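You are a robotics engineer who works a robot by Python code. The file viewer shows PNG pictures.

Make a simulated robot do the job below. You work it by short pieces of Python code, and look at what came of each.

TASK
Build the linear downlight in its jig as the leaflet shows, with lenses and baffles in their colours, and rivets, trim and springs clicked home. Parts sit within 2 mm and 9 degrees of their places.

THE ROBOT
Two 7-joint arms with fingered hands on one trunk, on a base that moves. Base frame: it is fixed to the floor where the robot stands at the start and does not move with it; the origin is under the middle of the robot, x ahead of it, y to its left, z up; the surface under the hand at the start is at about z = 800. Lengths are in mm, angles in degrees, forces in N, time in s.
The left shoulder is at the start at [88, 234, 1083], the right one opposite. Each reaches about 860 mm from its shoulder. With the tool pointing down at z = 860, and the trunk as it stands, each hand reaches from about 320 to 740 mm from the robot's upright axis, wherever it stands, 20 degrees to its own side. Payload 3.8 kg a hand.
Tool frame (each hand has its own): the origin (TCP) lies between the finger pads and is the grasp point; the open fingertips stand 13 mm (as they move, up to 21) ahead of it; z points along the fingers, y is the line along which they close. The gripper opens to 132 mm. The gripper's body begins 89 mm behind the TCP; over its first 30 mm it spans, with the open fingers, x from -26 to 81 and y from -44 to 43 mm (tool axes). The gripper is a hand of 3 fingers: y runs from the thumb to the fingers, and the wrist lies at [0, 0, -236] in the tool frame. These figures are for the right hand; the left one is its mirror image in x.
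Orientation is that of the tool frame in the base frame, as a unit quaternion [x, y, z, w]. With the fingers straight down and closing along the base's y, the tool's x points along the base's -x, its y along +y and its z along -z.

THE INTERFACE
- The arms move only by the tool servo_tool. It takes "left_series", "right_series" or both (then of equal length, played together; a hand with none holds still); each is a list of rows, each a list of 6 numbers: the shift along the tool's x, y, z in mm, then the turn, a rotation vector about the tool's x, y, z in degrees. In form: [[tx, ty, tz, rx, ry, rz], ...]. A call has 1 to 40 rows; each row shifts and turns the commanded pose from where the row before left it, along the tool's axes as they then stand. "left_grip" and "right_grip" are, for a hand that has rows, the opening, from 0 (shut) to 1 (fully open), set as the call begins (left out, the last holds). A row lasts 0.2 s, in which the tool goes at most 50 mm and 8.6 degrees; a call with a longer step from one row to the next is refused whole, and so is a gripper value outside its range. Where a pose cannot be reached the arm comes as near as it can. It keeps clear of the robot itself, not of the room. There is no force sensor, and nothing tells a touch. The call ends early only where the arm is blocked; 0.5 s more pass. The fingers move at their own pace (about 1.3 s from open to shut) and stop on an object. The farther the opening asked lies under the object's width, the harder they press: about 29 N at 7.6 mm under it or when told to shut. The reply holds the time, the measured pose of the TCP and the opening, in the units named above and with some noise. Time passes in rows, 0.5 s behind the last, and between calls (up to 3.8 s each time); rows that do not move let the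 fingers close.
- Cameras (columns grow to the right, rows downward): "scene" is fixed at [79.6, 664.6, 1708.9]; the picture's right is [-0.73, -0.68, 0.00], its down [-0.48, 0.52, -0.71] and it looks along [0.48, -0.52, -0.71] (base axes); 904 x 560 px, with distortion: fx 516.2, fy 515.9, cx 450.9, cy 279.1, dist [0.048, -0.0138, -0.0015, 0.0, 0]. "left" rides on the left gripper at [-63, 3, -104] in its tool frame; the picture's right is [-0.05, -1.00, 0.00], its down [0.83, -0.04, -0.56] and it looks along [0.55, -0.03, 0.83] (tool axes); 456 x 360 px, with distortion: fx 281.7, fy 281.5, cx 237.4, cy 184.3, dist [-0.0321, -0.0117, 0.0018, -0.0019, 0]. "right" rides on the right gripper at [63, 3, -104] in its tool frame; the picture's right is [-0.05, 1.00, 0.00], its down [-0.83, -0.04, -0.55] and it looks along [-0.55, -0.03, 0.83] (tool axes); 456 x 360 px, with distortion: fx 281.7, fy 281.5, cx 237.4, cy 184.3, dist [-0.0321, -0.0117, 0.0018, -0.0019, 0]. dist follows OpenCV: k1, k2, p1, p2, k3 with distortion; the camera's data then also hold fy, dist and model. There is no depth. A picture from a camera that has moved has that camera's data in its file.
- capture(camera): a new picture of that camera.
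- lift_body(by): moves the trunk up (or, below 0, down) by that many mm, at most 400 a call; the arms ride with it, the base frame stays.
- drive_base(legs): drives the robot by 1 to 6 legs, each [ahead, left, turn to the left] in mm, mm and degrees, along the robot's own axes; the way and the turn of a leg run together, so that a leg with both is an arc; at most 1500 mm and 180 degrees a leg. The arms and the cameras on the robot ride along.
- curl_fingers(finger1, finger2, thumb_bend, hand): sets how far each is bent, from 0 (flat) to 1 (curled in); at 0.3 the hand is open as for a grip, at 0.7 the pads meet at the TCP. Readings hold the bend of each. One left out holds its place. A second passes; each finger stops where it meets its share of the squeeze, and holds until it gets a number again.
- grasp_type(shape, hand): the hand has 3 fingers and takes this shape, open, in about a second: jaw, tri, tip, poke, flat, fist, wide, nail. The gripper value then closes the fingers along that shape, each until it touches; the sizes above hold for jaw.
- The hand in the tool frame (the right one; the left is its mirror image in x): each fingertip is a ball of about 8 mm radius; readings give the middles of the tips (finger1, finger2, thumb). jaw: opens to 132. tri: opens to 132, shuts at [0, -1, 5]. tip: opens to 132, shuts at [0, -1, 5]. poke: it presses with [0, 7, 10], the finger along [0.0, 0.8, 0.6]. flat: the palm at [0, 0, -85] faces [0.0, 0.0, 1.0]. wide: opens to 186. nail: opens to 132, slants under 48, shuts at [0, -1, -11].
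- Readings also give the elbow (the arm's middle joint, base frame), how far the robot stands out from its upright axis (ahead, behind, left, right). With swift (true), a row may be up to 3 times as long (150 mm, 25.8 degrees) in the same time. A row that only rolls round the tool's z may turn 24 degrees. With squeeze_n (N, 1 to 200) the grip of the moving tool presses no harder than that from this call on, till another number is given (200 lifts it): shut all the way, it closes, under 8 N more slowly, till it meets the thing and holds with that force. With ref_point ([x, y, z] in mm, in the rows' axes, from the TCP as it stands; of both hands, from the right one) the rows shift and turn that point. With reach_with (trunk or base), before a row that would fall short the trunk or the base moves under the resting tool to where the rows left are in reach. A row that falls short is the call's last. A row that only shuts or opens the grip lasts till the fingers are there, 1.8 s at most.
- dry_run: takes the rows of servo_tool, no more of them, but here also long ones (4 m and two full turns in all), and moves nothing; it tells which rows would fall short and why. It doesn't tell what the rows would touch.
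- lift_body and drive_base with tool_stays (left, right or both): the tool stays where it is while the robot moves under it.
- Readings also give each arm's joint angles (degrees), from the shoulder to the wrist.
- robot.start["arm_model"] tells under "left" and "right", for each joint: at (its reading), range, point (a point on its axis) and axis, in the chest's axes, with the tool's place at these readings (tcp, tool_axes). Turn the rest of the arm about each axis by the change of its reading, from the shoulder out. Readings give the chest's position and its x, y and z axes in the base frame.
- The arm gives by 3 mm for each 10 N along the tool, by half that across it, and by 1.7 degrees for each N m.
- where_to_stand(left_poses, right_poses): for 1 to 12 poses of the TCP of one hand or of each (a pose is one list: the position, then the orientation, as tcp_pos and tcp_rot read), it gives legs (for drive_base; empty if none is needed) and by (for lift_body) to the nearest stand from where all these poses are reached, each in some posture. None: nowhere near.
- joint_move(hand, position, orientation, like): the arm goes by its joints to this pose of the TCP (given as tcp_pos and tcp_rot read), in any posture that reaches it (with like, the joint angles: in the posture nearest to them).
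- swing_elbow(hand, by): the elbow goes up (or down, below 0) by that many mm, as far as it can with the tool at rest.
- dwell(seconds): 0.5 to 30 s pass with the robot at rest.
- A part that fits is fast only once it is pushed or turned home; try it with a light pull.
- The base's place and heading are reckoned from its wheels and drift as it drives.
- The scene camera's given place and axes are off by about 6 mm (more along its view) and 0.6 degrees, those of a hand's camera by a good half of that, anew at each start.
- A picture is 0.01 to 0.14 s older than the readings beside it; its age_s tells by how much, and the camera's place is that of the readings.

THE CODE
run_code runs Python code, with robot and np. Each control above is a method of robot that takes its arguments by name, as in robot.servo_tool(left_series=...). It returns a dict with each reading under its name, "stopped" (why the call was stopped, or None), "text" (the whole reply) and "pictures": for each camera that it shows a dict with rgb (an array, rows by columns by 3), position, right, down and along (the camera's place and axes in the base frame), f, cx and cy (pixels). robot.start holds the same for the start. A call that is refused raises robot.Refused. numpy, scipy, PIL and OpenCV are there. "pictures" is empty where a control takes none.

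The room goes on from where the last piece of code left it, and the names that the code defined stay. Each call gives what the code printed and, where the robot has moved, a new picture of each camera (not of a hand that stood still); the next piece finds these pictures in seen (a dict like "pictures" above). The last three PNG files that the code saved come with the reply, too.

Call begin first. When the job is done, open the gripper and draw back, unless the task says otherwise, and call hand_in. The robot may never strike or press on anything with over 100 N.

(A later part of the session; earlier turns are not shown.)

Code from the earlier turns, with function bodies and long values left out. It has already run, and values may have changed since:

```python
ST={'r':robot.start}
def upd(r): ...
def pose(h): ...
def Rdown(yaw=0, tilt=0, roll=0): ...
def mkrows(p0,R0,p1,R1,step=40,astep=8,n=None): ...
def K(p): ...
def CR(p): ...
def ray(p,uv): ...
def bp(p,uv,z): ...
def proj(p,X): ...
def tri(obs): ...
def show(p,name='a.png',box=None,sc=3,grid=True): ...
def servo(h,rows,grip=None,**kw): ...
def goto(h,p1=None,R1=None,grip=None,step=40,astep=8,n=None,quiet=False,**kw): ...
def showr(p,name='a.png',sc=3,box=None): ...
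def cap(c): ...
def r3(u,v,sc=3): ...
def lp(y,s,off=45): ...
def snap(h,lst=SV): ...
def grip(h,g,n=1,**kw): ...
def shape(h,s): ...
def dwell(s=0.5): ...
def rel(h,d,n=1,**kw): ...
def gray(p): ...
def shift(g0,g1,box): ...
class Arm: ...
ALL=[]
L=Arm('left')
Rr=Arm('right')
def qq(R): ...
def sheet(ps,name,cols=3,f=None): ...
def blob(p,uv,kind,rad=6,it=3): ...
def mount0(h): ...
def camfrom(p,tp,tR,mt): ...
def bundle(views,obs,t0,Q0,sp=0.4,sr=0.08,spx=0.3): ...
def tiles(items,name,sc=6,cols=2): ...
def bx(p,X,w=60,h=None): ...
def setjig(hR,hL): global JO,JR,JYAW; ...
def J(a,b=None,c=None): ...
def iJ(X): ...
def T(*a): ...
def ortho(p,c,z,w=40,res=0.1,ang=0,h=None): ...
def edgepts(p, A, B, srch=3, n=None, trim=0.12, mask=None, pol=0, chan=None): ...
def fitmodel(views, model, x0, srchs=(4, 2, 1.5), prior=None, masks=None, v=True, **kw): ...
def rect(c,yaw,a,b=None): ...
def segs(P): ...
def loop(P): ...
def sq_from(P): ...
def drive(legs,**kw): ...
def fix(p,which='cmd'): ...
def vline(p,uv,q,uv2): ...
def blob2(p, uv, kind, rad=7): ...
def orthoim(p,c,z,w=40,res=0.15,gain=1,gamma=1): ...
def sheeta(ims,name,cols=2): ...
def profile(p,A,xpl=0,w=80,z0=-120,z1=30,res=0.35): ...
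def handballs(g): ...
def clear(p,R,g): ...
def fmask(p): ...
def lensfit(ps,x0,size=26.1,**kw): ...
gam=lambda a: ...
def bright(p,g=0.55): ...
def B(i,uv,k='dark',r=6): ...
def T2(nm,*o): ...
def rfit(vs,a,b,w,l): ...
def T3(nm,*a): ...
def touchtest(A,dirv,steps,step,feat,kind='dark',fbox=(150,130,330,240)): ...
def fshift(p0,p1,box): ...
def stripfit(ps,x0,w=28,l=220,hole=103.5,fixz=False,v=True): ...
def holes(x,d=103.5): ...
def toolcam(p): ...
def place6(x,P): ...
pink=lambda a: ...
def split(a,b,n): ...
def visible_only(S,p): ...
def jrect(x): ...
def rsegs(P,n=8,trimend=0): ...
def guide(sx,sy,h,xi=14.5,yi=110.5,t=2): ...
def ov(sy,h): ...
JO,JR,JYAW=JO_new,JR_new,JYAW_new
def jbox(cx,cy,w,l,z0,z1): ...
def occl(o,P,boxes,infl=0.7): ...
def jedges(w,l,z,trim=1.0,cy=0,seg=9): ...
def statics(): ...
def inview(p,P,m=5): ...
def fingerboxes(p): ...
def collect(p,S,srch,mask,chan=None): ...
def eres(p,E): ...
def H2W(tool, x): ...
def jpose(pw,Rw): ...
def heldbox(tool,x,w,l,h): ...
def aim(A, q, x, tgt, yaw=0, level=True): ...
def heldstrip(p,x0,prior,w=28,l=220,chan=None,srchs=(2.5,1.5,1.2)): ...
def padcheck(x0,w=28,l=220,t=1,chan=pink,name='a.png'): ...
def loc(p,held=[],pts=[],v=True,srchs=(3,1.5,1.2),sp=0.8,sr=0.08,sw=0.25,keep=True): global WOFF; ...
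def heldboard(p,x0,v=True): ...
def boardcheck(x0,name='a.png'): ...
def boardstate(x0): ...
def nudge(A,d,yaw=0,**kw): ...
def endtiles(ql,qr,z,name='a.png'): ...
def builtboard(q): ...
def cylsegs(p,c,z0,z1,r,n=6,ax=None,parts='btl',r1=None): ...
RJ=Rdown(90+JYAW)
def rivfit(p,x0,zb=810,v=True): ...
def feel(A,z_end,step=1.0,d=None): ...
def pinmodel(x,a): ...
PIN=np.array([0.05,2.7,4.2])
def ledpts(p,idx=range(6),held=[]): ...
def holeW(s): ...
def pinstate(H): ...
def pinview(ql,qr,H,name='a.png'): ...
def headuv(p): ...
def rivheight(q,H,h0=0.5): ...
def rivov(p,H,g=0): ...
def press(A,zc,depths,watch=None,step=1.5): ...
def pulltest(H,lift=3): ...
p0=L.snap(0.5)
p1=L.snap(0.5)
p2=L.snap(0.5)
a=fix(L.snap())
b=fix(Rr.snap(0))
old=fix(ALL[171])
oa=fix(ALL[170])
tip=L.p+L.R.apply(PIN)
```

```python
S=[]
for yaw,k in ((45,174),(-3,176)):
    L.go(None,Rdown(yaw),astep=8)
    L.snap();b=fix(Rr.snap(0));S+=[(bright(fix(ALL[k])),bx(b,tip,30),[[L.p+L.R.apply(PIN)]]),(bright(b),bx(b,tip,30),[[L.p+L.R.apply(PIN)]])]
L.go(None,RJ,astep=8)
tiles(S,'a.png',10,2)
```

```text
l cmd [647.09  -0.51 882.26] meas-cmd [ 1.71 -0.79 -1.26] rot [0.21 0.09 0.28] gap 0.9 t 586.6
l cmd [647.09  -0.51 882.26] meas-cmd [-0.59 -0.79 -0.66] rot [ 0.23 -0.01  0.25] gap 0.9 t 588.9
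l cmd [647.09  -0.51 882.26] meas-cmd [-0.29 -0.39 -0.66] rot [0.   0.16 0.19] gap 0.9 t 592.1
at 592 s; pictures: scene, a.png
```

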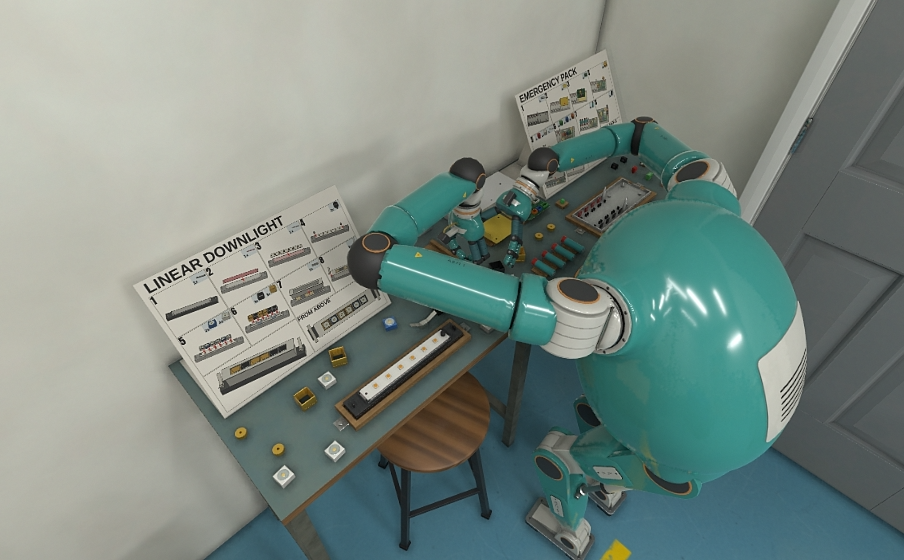

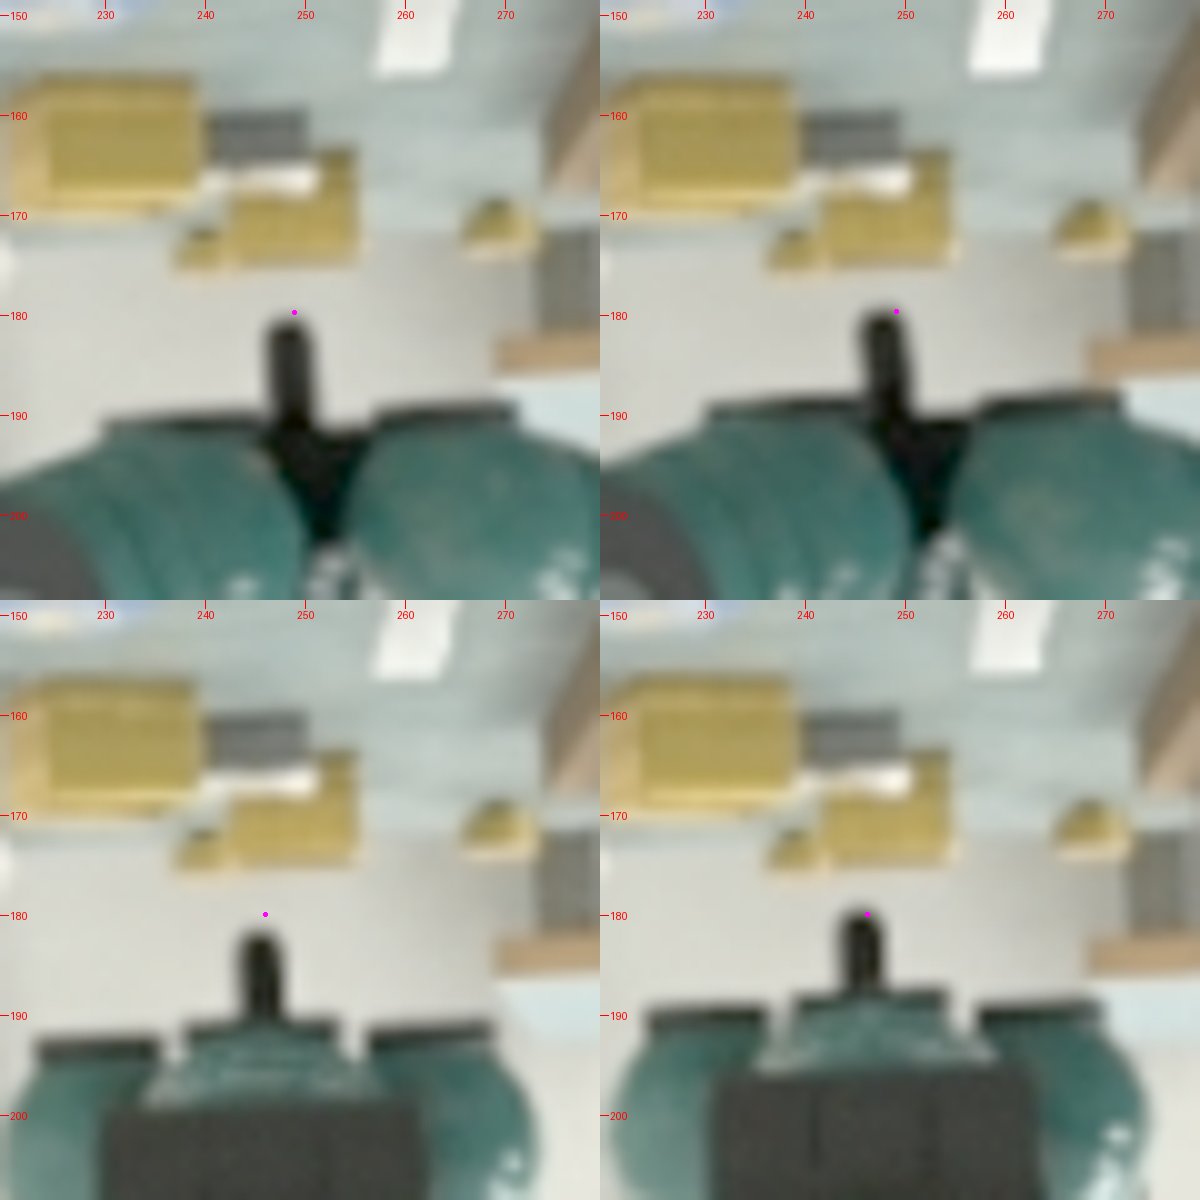

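```python
PIN=np.array([-0.3,2.25,4.2])
Rr.go([630,-200,930],Rdown(87.3,-52))
H=holeW(1)
tg=H-RJ.apply(PIN)
L.go([tg[0],tg[1],882],RJ,step=30)
L.go(tg+[0,0,8],RJ,step=10)
ql,d=pinstate(H)
nudge(L,[-d[0],-d[1],2.0-d[2]],step=3)
ql,d=pinstate(H)
tiles([(bright(ql),(130,90,330,290),[[H]])],'a.png',4,1)
print(Rr.dry([571,305,862],Rdown(90+JYAW,-35)))
```

```text
r cmd [ 629.98 -200.01  929.99] meas-cmd [-1.48 -0.09  0.91] rot [0.01 0.03 0.09] gap 131.3 t 593.3
l cmd [575.74 371.04 881.96] meas-cmd [-0.84 -1.34 -0.66] rot [-0.07  0.24 -0.07] gap 0.5 t 596.4
l cmd [575.64 371.04 846.47] meas-cmd [-2.04 -1.24 -0.47] rot [-0.07  0.24  0.01] gap 0.5 t 597.5
pin tip - hole [-1.1  -1.05  7.87] off [-1.03 -0.97 -0.11  0.11  0.05  0.02]
pin tip - hole [0.34 0.59 2.07] off [-0.66 -0.4  -0.04  0.11  0.03  0.01]
every row is in reach
at 599 s; pictures: scene, right, left, a.png
```

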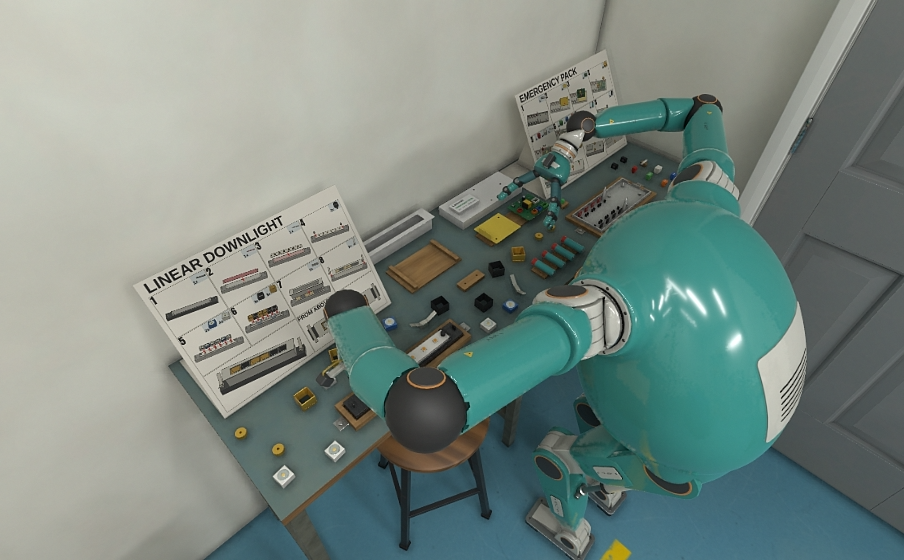

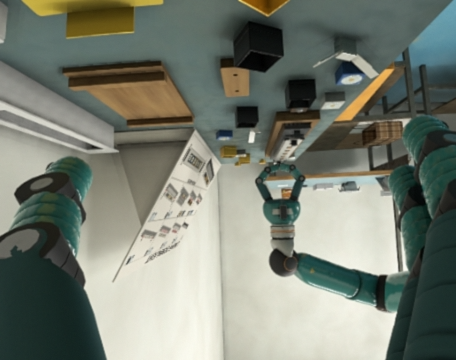

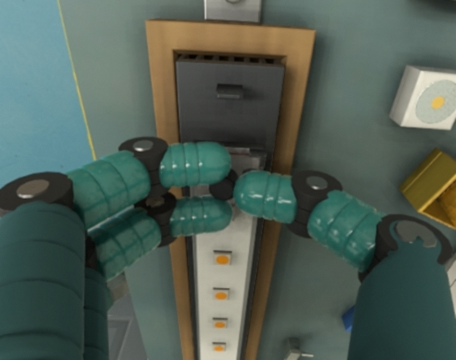

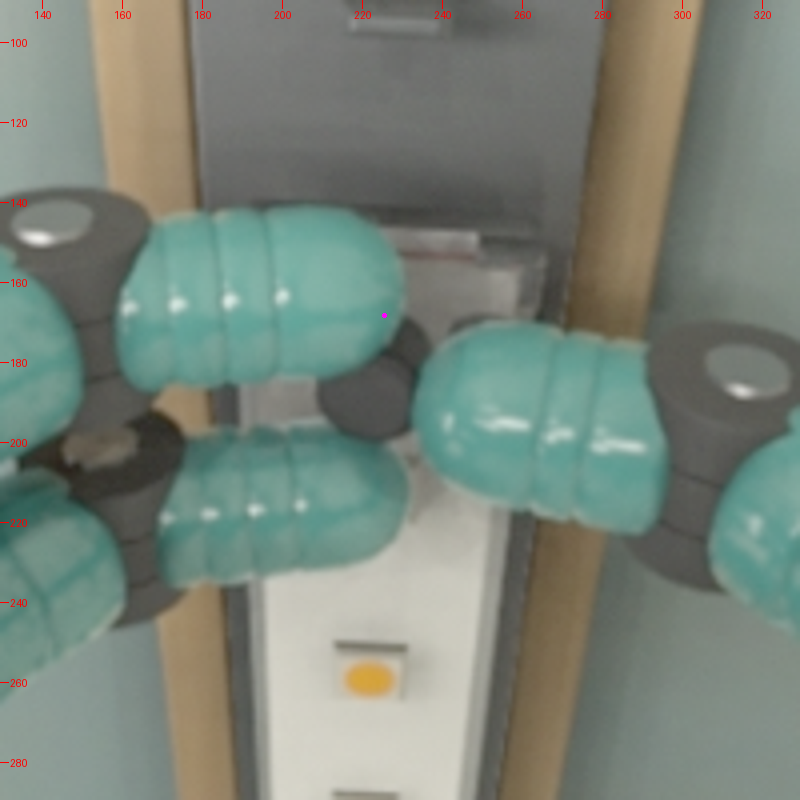

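```python
RL=Rdown(90+JYAW,-35)
Rr.go([575,0,930],RL)
Rr.go([568,240,910],RL)
Rr.go([571,306,861],RL,step=20)
ql,d=pinstate(H)
for k in range(3):
    if np.hypot(d[0],d[1])<0.25:break
    nudge(L,[-d[0],-d[1],0]);ql,d=pinstate(H)
b=loc(fix(Rr.snap(0)),v=True)
tiles([(bright(b),bx(b,H,40)),(bright(b),bx(b,H,40),[[H],[ql['tool'][0]+ql['tool'][1].apply(PIN)]])],'a.png',8,2)
```

```text
r cmd [575.03   0.04 929.87] meas-cmd [-1.13  0.96 -0.87] rot [-0.19 -0.   -0.11] gap 131.3 t 601.0
r cmd [568.04 239.98 910.02] meas-cmd [-0.64 -0.18  0.78] rot [-0.01 -0.02 -0.12] gap 131.3 t 602.9
r cmd [571.05 305.96 860.94] meas-cmd [ 0.45 -0.96 -0.64] rot [-0.09  0.19  0.04] gap 131.3 t 604.3
pin tip - hole [0.72 0.55 1.47] off [-0.28 -0.45 -0.64  0.1   0.03 -0.01]
pin tip - hole [-0.05 -0.21  1.49] off [-0.34 -0.66 -0.61  0.12  0.03  0.03]
loc r [ 1.08 -0.08 -0.27 -0.07 -0.01  0.03] wood [-0.14  0.43  0.05] sd [0.07 0.7  0.07] n 442 med 0.11
at 606 s; pictures: scene, right, a.png
```

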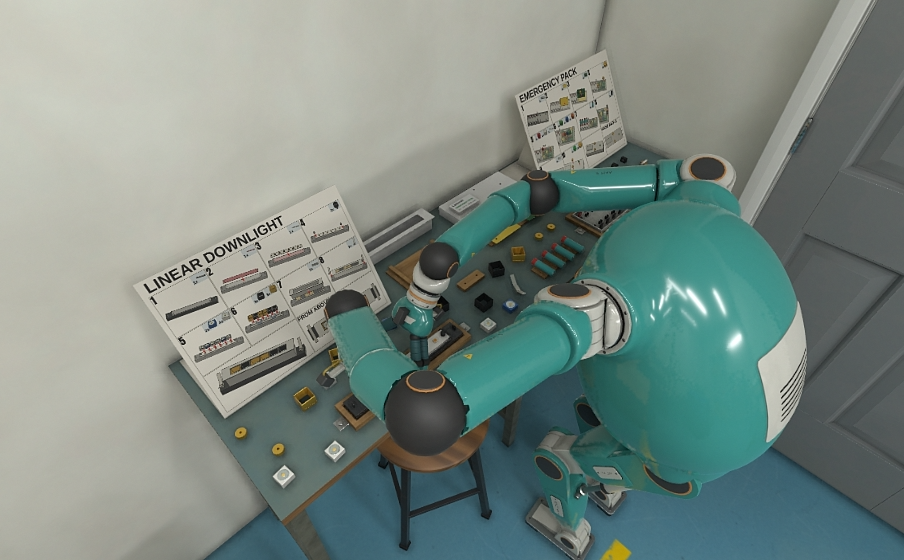

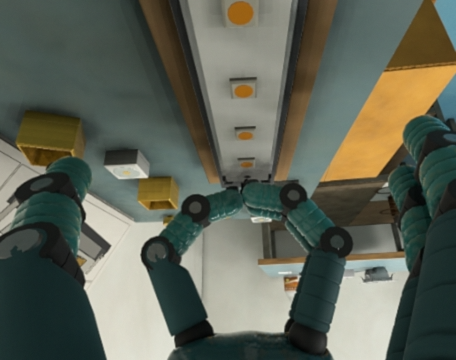

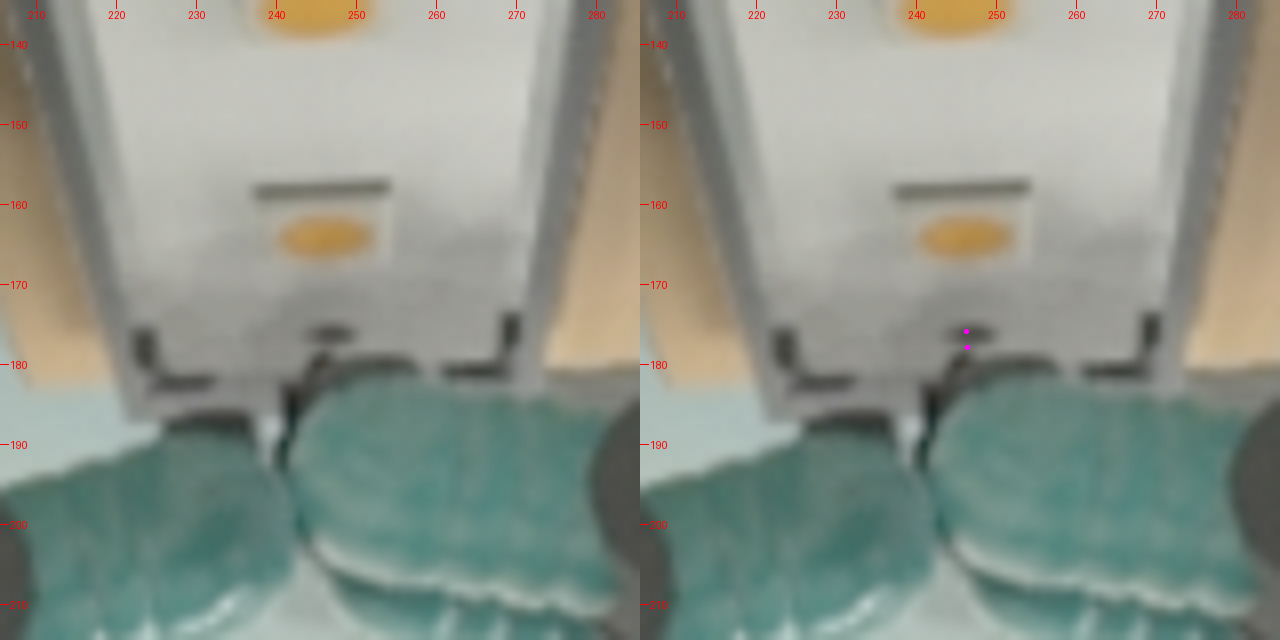

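```python
nudge(L,[-0.3,0.15,0]);ql,d=pinstate(H)
A=[ql];Bs=[fix(Rr.snap(0))]
for k in range(3):
    nudge(L,[0,0,-2],step=1);ql,d=pinstate(H);A.append(ql);Bs.append(fix(Rr.snap(0)));print(ST['r']['left_fingertips'])
tiles([(bright(a),(190,150,270,230)) for a in A]+[(bright(b_),bx(b,H,40)) for b_ in Bs],'a.png',6,4)
```

```text
pin tip - hole [ 0.01 -0.19  1.49] off [ 0.01 -0.81 -0.62  0.12  0.04  0.  ]
pin tip - hole [-0.02 -0.19 -0.58] off [-0.02 -0.81 -0.69  0.11  0.03  0.01]
[[-12.0, 7.6, -11.0], [12.0, 6.2, -10.5], [-0.4, -9.5, -11.5]]
pin tip - hole [-0.1  -0.12 -2.51] off [-0.09 -0.73 -0.61  0.11  0.03  0.  ]
[[-12.0, 7.6, -11.0], [12.0, 6.2, -10.5], [-0.4, -9.5, -11.5]]
pin tip - hole [-0.78  0.5  -3.78] off [-0.74 -0.07  0.11  0.08  0.04  0.08]
[[-12.0, 7.6, -11.0], [12.0, 6.2, -10.5], [-0.4, -9.5, -11.5]]
at 610 s; pictures: scene, left, a.png
```

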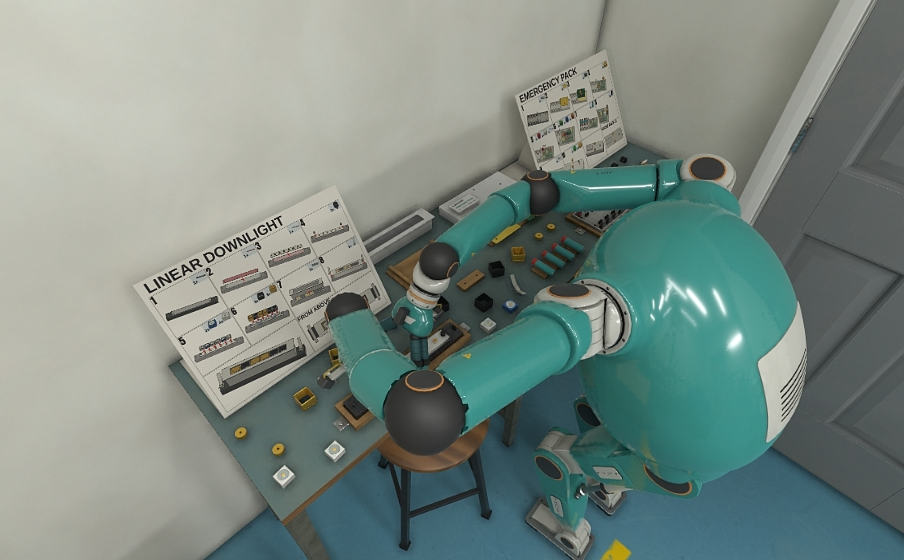

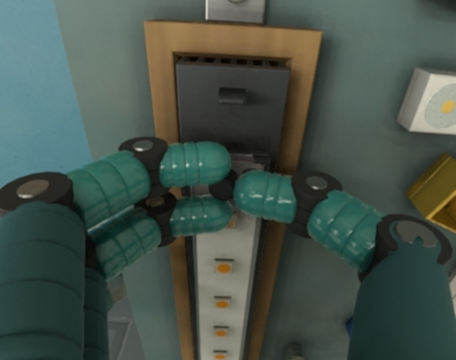

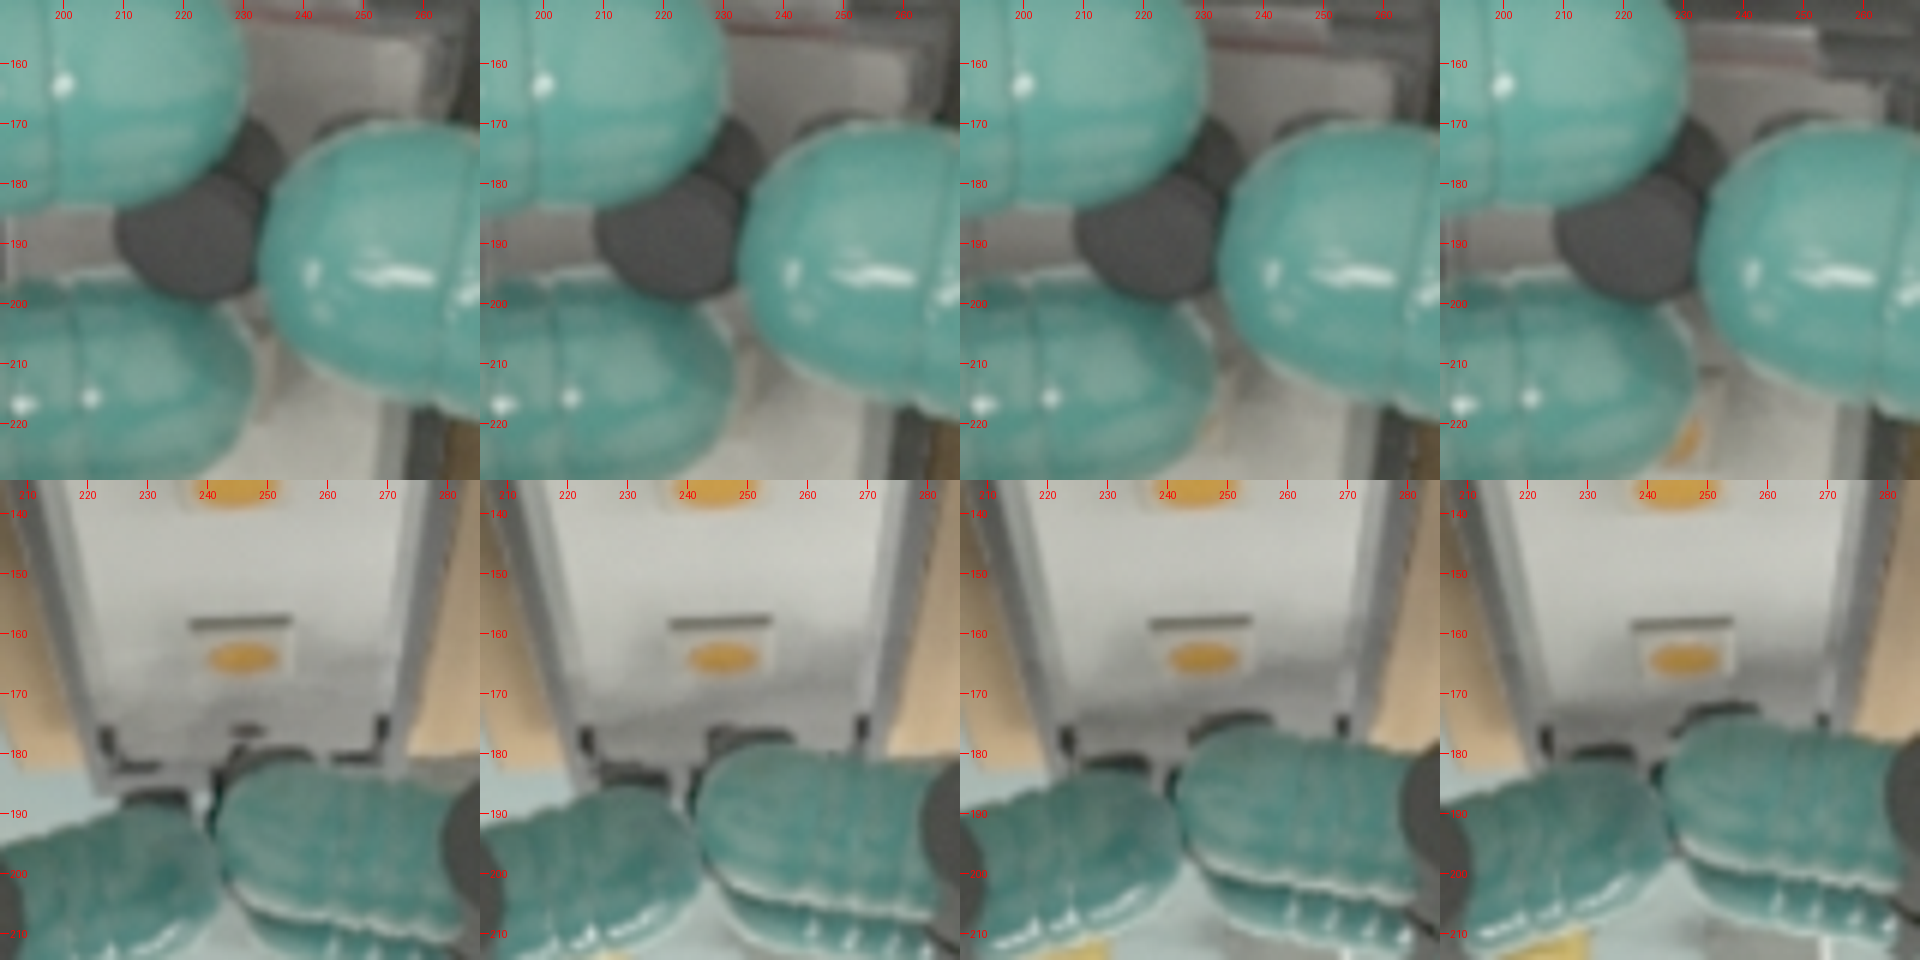

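```python
nudge(L,[0.2,-0.2,-1.5],step=1);ql,d=pinstate(H);b0=fix(Rr.snap(0))
L.grip(12,n=4);b1=fix(Rr.snap())
L.by([0,0,16],step=3,learn=False);a=fix(L.snap());b2=loc(fix(Rr.snap(0)))
rivheight(b2,H,2)
tiles([(bright(b_),bx(b,H,40)) for b_ in (b0,b1,b2)]+[(bright(a),(170,110,250,190))],'a.png',6,4)
```

```text
pin tip - hole [-0.05 -0.16 -5.8 ] off [-0.23 -0.56 -0.41  0.07  0.03  0.07]
gap 12.7 [[-12.2, 14.0, -10.3], [12.4, 15.0, -10.7], [0.2, -15.2, -11.6]]
l cmd [575.93 371.47 849.09] meas-cmd [-1.33 -0.97 -1.39] rot [0.09 0.24 0.01] gap 12.7 t 615.1
loc r [ 0.99 -0.55 -0.29 -0.09 -0.01  0.04] wood [-0.12  0.48  0.1 ] sd [0.06 0.62 0.07] n 447 med 0.11
rivet [0.04 0.   0.  ] gap under head 1.36
at 616 s; pictures: scene, left, a.png
```

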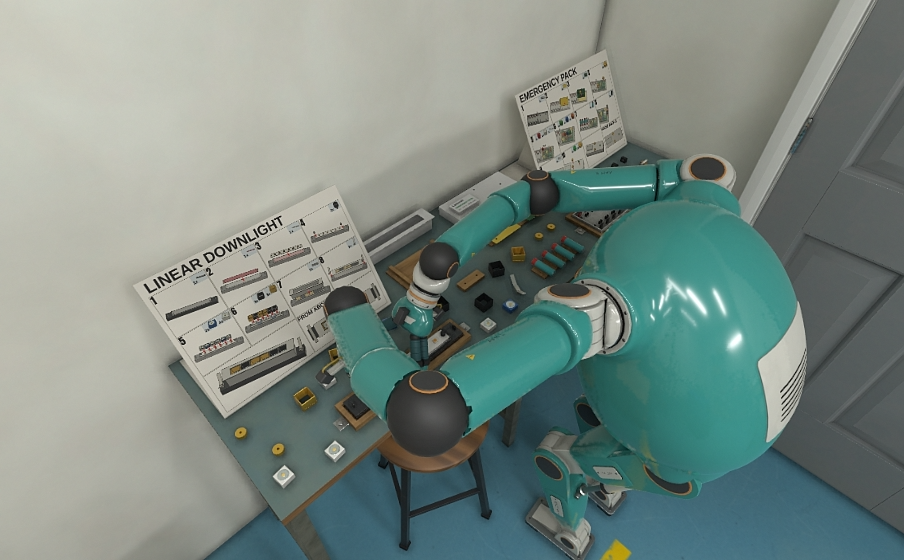

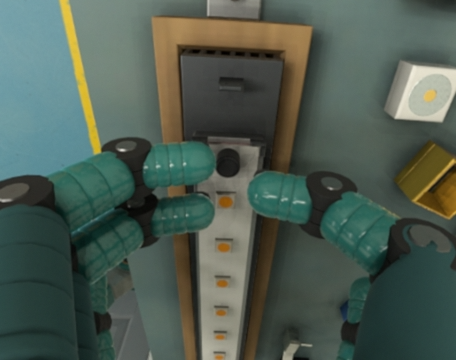

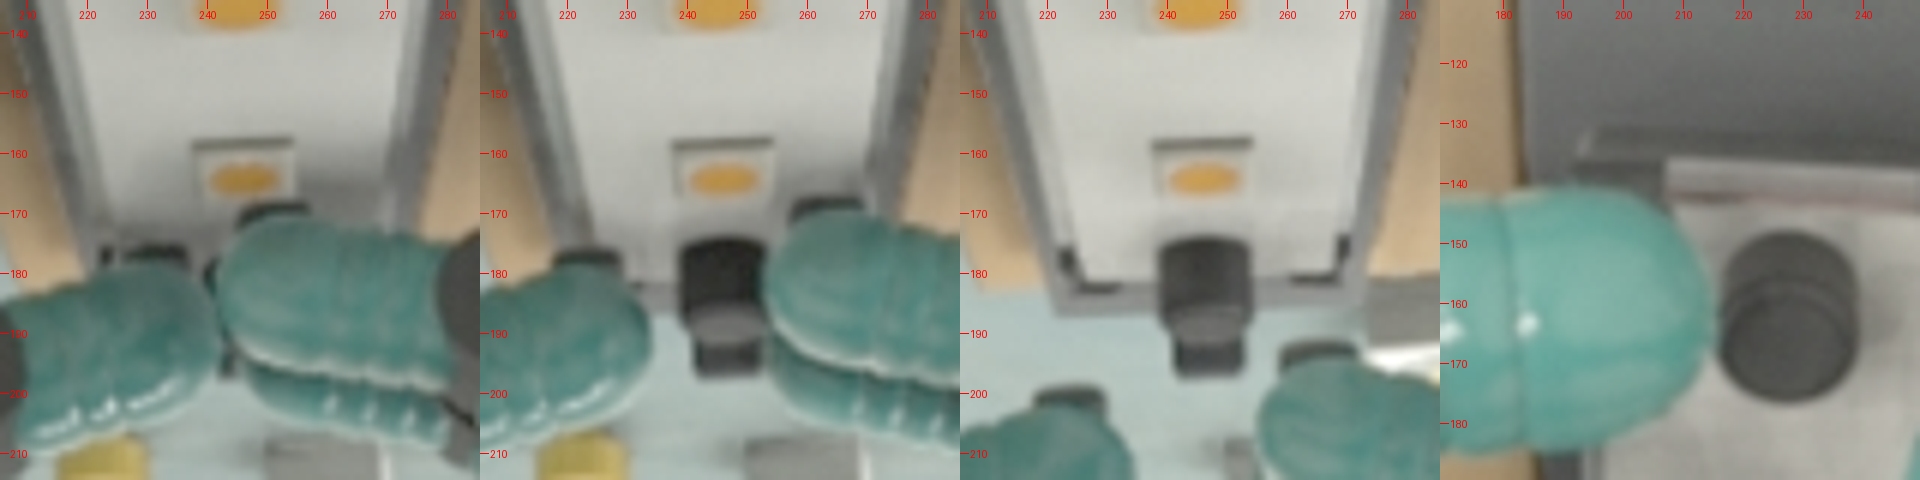

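```python
L.grip(6,n=3)
thumb=np.array([0,-11,-3.7]);top=H+[0,0,8.2]
tg=top-RJ.apply(thumb)+[0.4,0.5,0]
L.go(tg+[0,0,5],RJ,step=5,learn=False)
def w():
    q=fix(Rr.snap(0));return q
Bs=[w()]+press(L,tg[2],[0,2,4,6,7.5],watch=w)
L.go(tg+[0,0,12],RJ,step=3,learn=False)
b3=loc(fix(Rr.snap()));rivheight(b3,H,0.5)
tiles([(bright(b_),bx(b,H+[0,0,4],30)) for b_ in Bs+[b2,b3]],'a.png',8,4)
```

```text
gap 7.0 [[-11.9, 11.3, -10.6], [11.8, 11.4, -10.9], [-0.7, -11.2, -12.5]]
l cmd [562.94 372.51 843.79] meas-cmd [-0.44 -0.71  0.51] rot [0.   0.16 0.03] gap 6.7 t 618.4
depth 0 cmd z 838.8 meas-cmd [-1.44 -1.01  0.61] ~N 2 tips [[-11.9, 11.3, -10.6], [11.8, 11.4, -10.9], [-0.5, -11.3, -12.7]] None
depth 2 cmd z 836.8 meas-cmd [-1.24 -1.01  2.51] ~N 8 tips [[-11.9, 11.3, -10.6], [11.8, 11.4, -10.9], [-0.5, -11.3, -12.7]] None
depth 4 cmd z 834.8 meas-cmd [ 0.06 -1.91  4.71] ~N 16 tips [[-11.9, 11.3, -10.6], [11.8, 11.4, -10.9], [-0.5, -11.3, -12.7]] None
depth 6 cmd z 832.8 meas-cmd [ 0.16 -1.81  6.31] ~N 21 tips [[-11.9, 11.3, -10.6], [11.8, 11.4, -10.9], [-0.5, -11.3, -12.7]] None
depth 7.5 cmd z 831.3 meas-cmd [ 0.06 -1.81  7.81] ~N 26 tips [[-11.9, 11.3, -10.6], [11.8, 11.4, -10.9], [-0.5, -11.3, -12.7]] None
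l cmd [562.94 372.51 850.79] meas-cmd [-0.64 -0.61 -0.39] rot [0.09 0.24 0.19] gap 7.5 t 626.1
loc r [ 1.06 -0.6  -0.11 -0.09  0.    0.03] wood [-0.19  0.48  0.06] sd [0.06 0.62 0.07] n 449 med 0.13
rivet [-0.02  0.    0.  ] gap under head 1.62
at 627 s; pictures: scene, left, a.png
```

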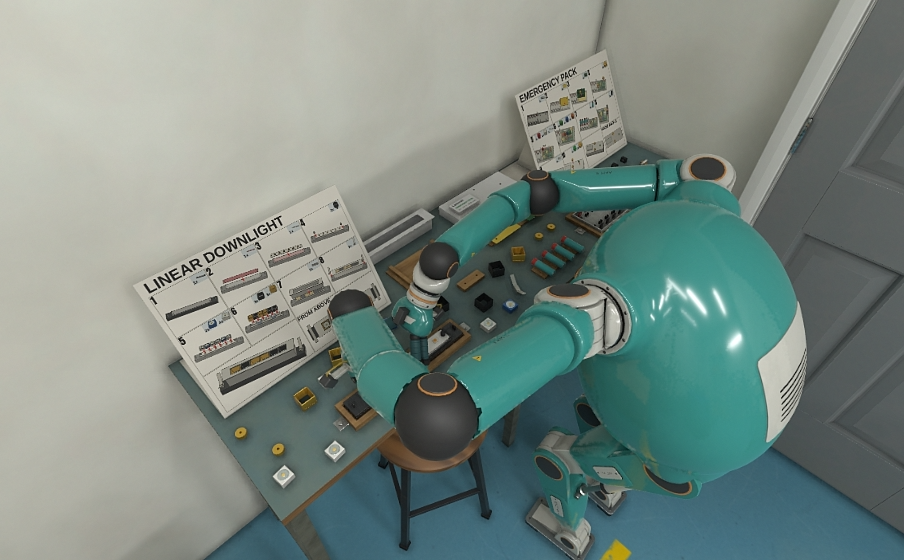

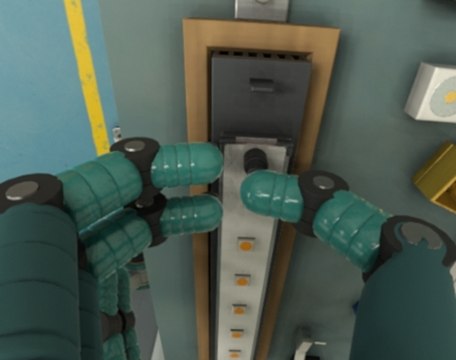

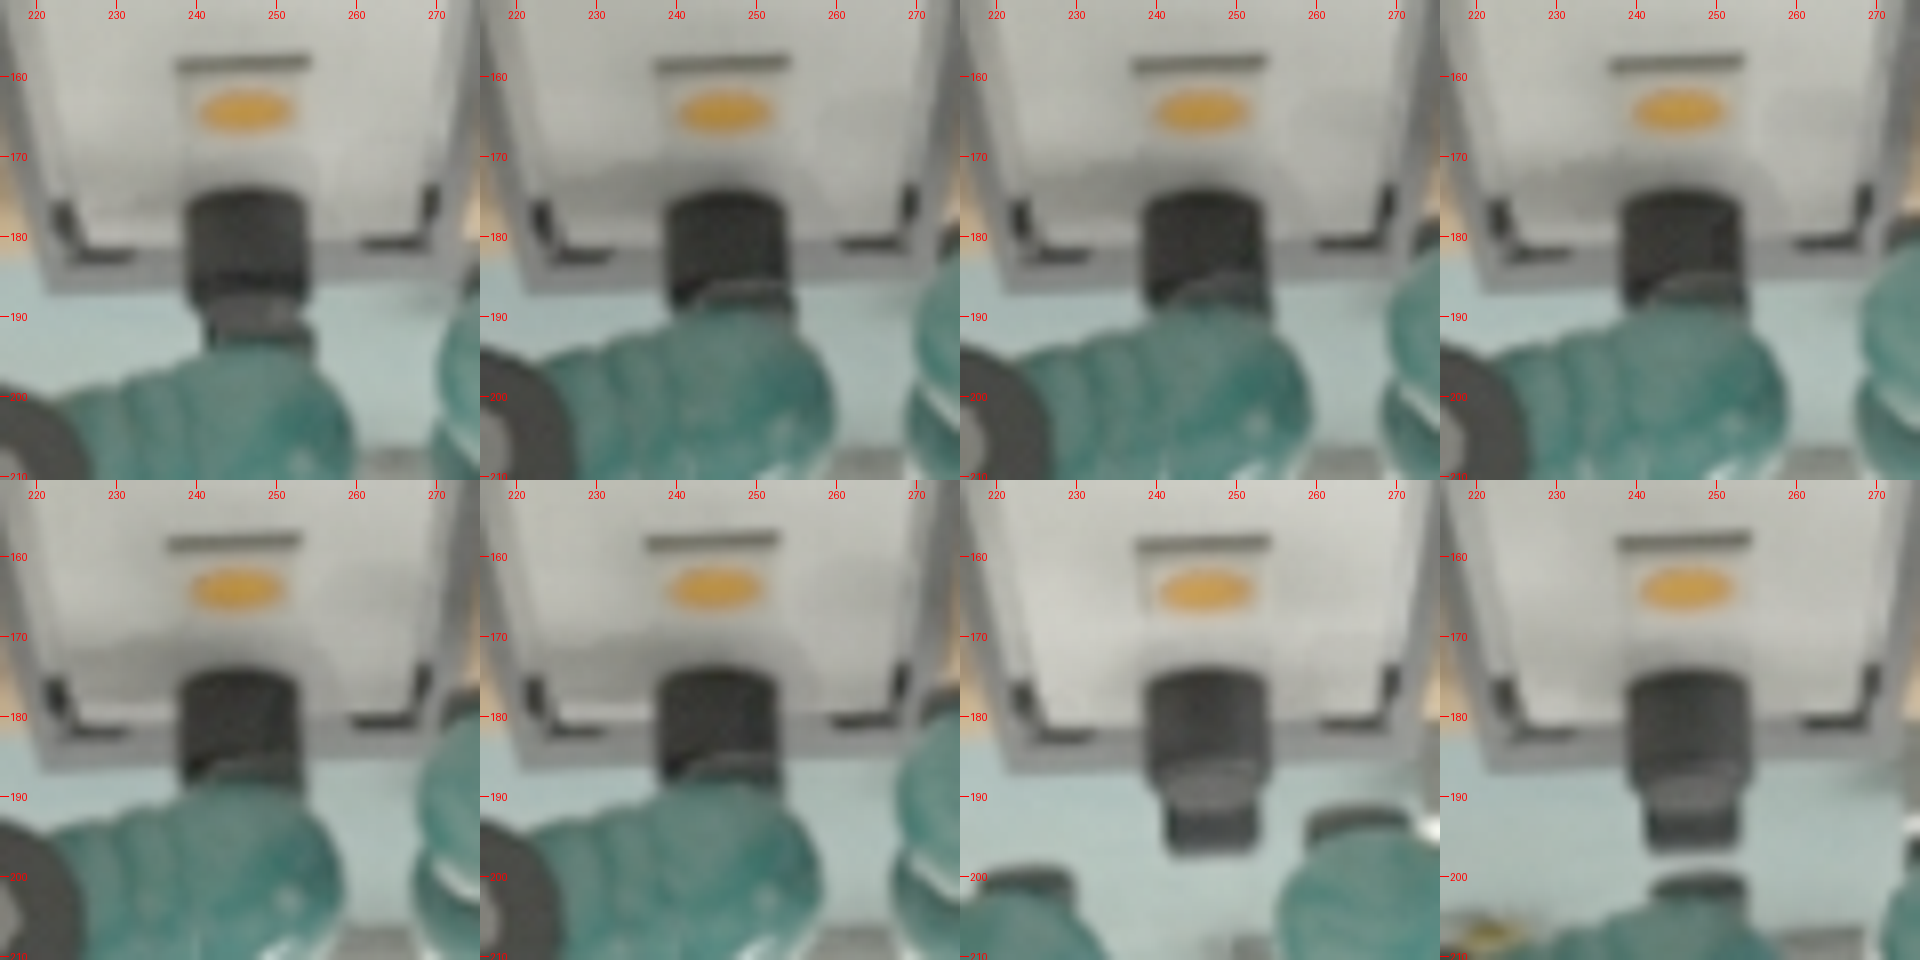

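```python
H1=holeW(-1)
T=[]
for k in (192,193,194,198,199,206):
    q=loc(fix(ALL[k]),v=False,keep=False);print(k,q['off'][:3],end=' ');x=rivheight(q,H1,1.0)
    T.append((bright(q),bx(q,H1+[0,0,4],30),[[H1+[0,0,0]],[H1+[0,0,8]]]))
T+=[(bright(q),bx(q,H+[0,0,4],30),[[H],[H+[0,0,8]]]) for q in (b2,b3)]
tiles(T,'a.png',8,4)
```

```text
192 [ 0.85  0.28 -1.18] rivet [0.14 0.01 0.  ] gap under head 0.61
193 [ 1.16  0.41 -1.11] rivet [0.23 0.01 0.  ] gap under head 0.83
194 [ 1.12  0.53 -1.17] rivet [0.33 0.02 0.  ] gap under head 0.41
198 [ 0.7   0.42 -0.91] rivet [0.64 0.03 0.  ] gap under head 0.11
199 [ 0.97  0.3  -0.98] rivet [0.07 0.01 0.  ] gap under head 1.11
206 [ 1.25  0.01 -0.92] rivet [-0.28 -0.01  0.  ] gap under head 1.17
at 627 s; pictures: a.png
```

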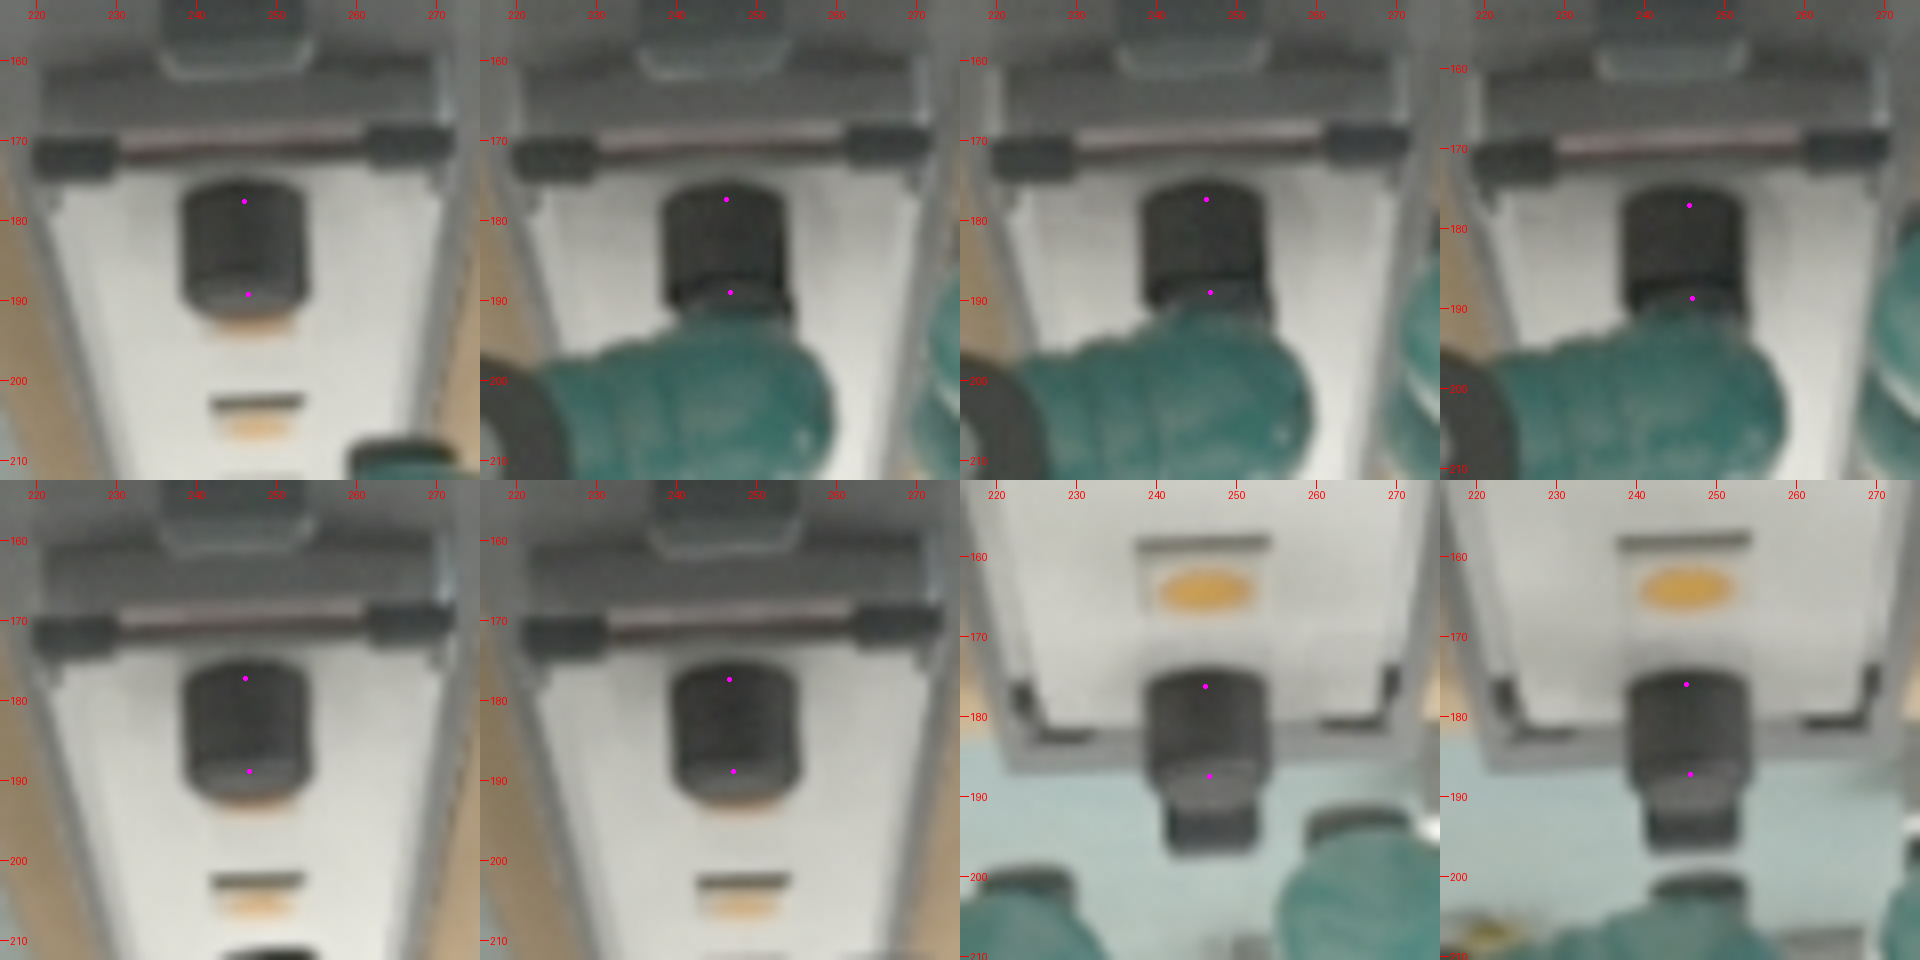

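```python
tg,A,Bs=pulltest(H)
print(ST['r']['left_fingertips'],pose('left')[0]-L.p)
L.grip(12,n=4);L.by([0,0,16],step=3,learn=False)
b4=loc(fix(Rr.snap()));rivheight(b4,H,1)
tiles([(bright(a),(190,150,270,230)) for a in A]+[(bright(b_),bx(b,H+[0,0,4],40)) for b_ in Bs+[b4]],'a.png',7,3)
```

```text
gap 9.8 [[-11.5, 13.3, -11.6], [11.8, 14.8, -11.1], [0.3, -14.8, -11.4]]
l cmd [575.82 371.36 846.59] meas-cmd [-0.12 -0.86 -0.29] rot [0.09 0.24 0.19] gap 9.8 t 628.3
l cmd [575.84 372.3  837.65] meas-cmd [ 0.26 -0.7  -0.25] rot [-0.08  0.24  0.19] gap 9.8 t 629.5
l cmd [575.84 372.3  832.65] meas-cmd [1.16 0.1  0.05] rot [0.08 0.08 0.19] gap 9.9 t 630.4
gap 0.3 [[-12.0, 6.8, -11.8], [11.9, 7.0, -11.0], [-0.5, -9.9, -11.7]]
l cmd [575.84 372.3  835.65] meas-cmd [-1.14 -0.1  -1.45] rot [0.09 0.24 0.19] gap 0.0 t 634.0
[[-12.1, 5.7, -10.8], [11.9, 7.0, -11.0], [-0.2, -8.6, -11.9]] [-1.04  0.   -1.05]
gap 11.5 [[-11.9, 13.5, -11.2], [11.6, 14.6, -10.9], [0.0, -15.2, -12.1]]
l cmd [575.84 372.3  851.65] meas-cmd [-0.84 -1.2  -0.55] rot [-0.08  0.24  0.19] gap 11.5 t 637.8
loc r [ 1.28 -0.73 -0.21 -0.08  0.01  0.01] wood [0.1  0.32 0.07] sd [0.06 0.65 0.07] n 457 med 0.1
rivet [-0.13 -0.    0.  ] gap under head 1.69
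at 638 s; pictures: scene, left, a.png
```

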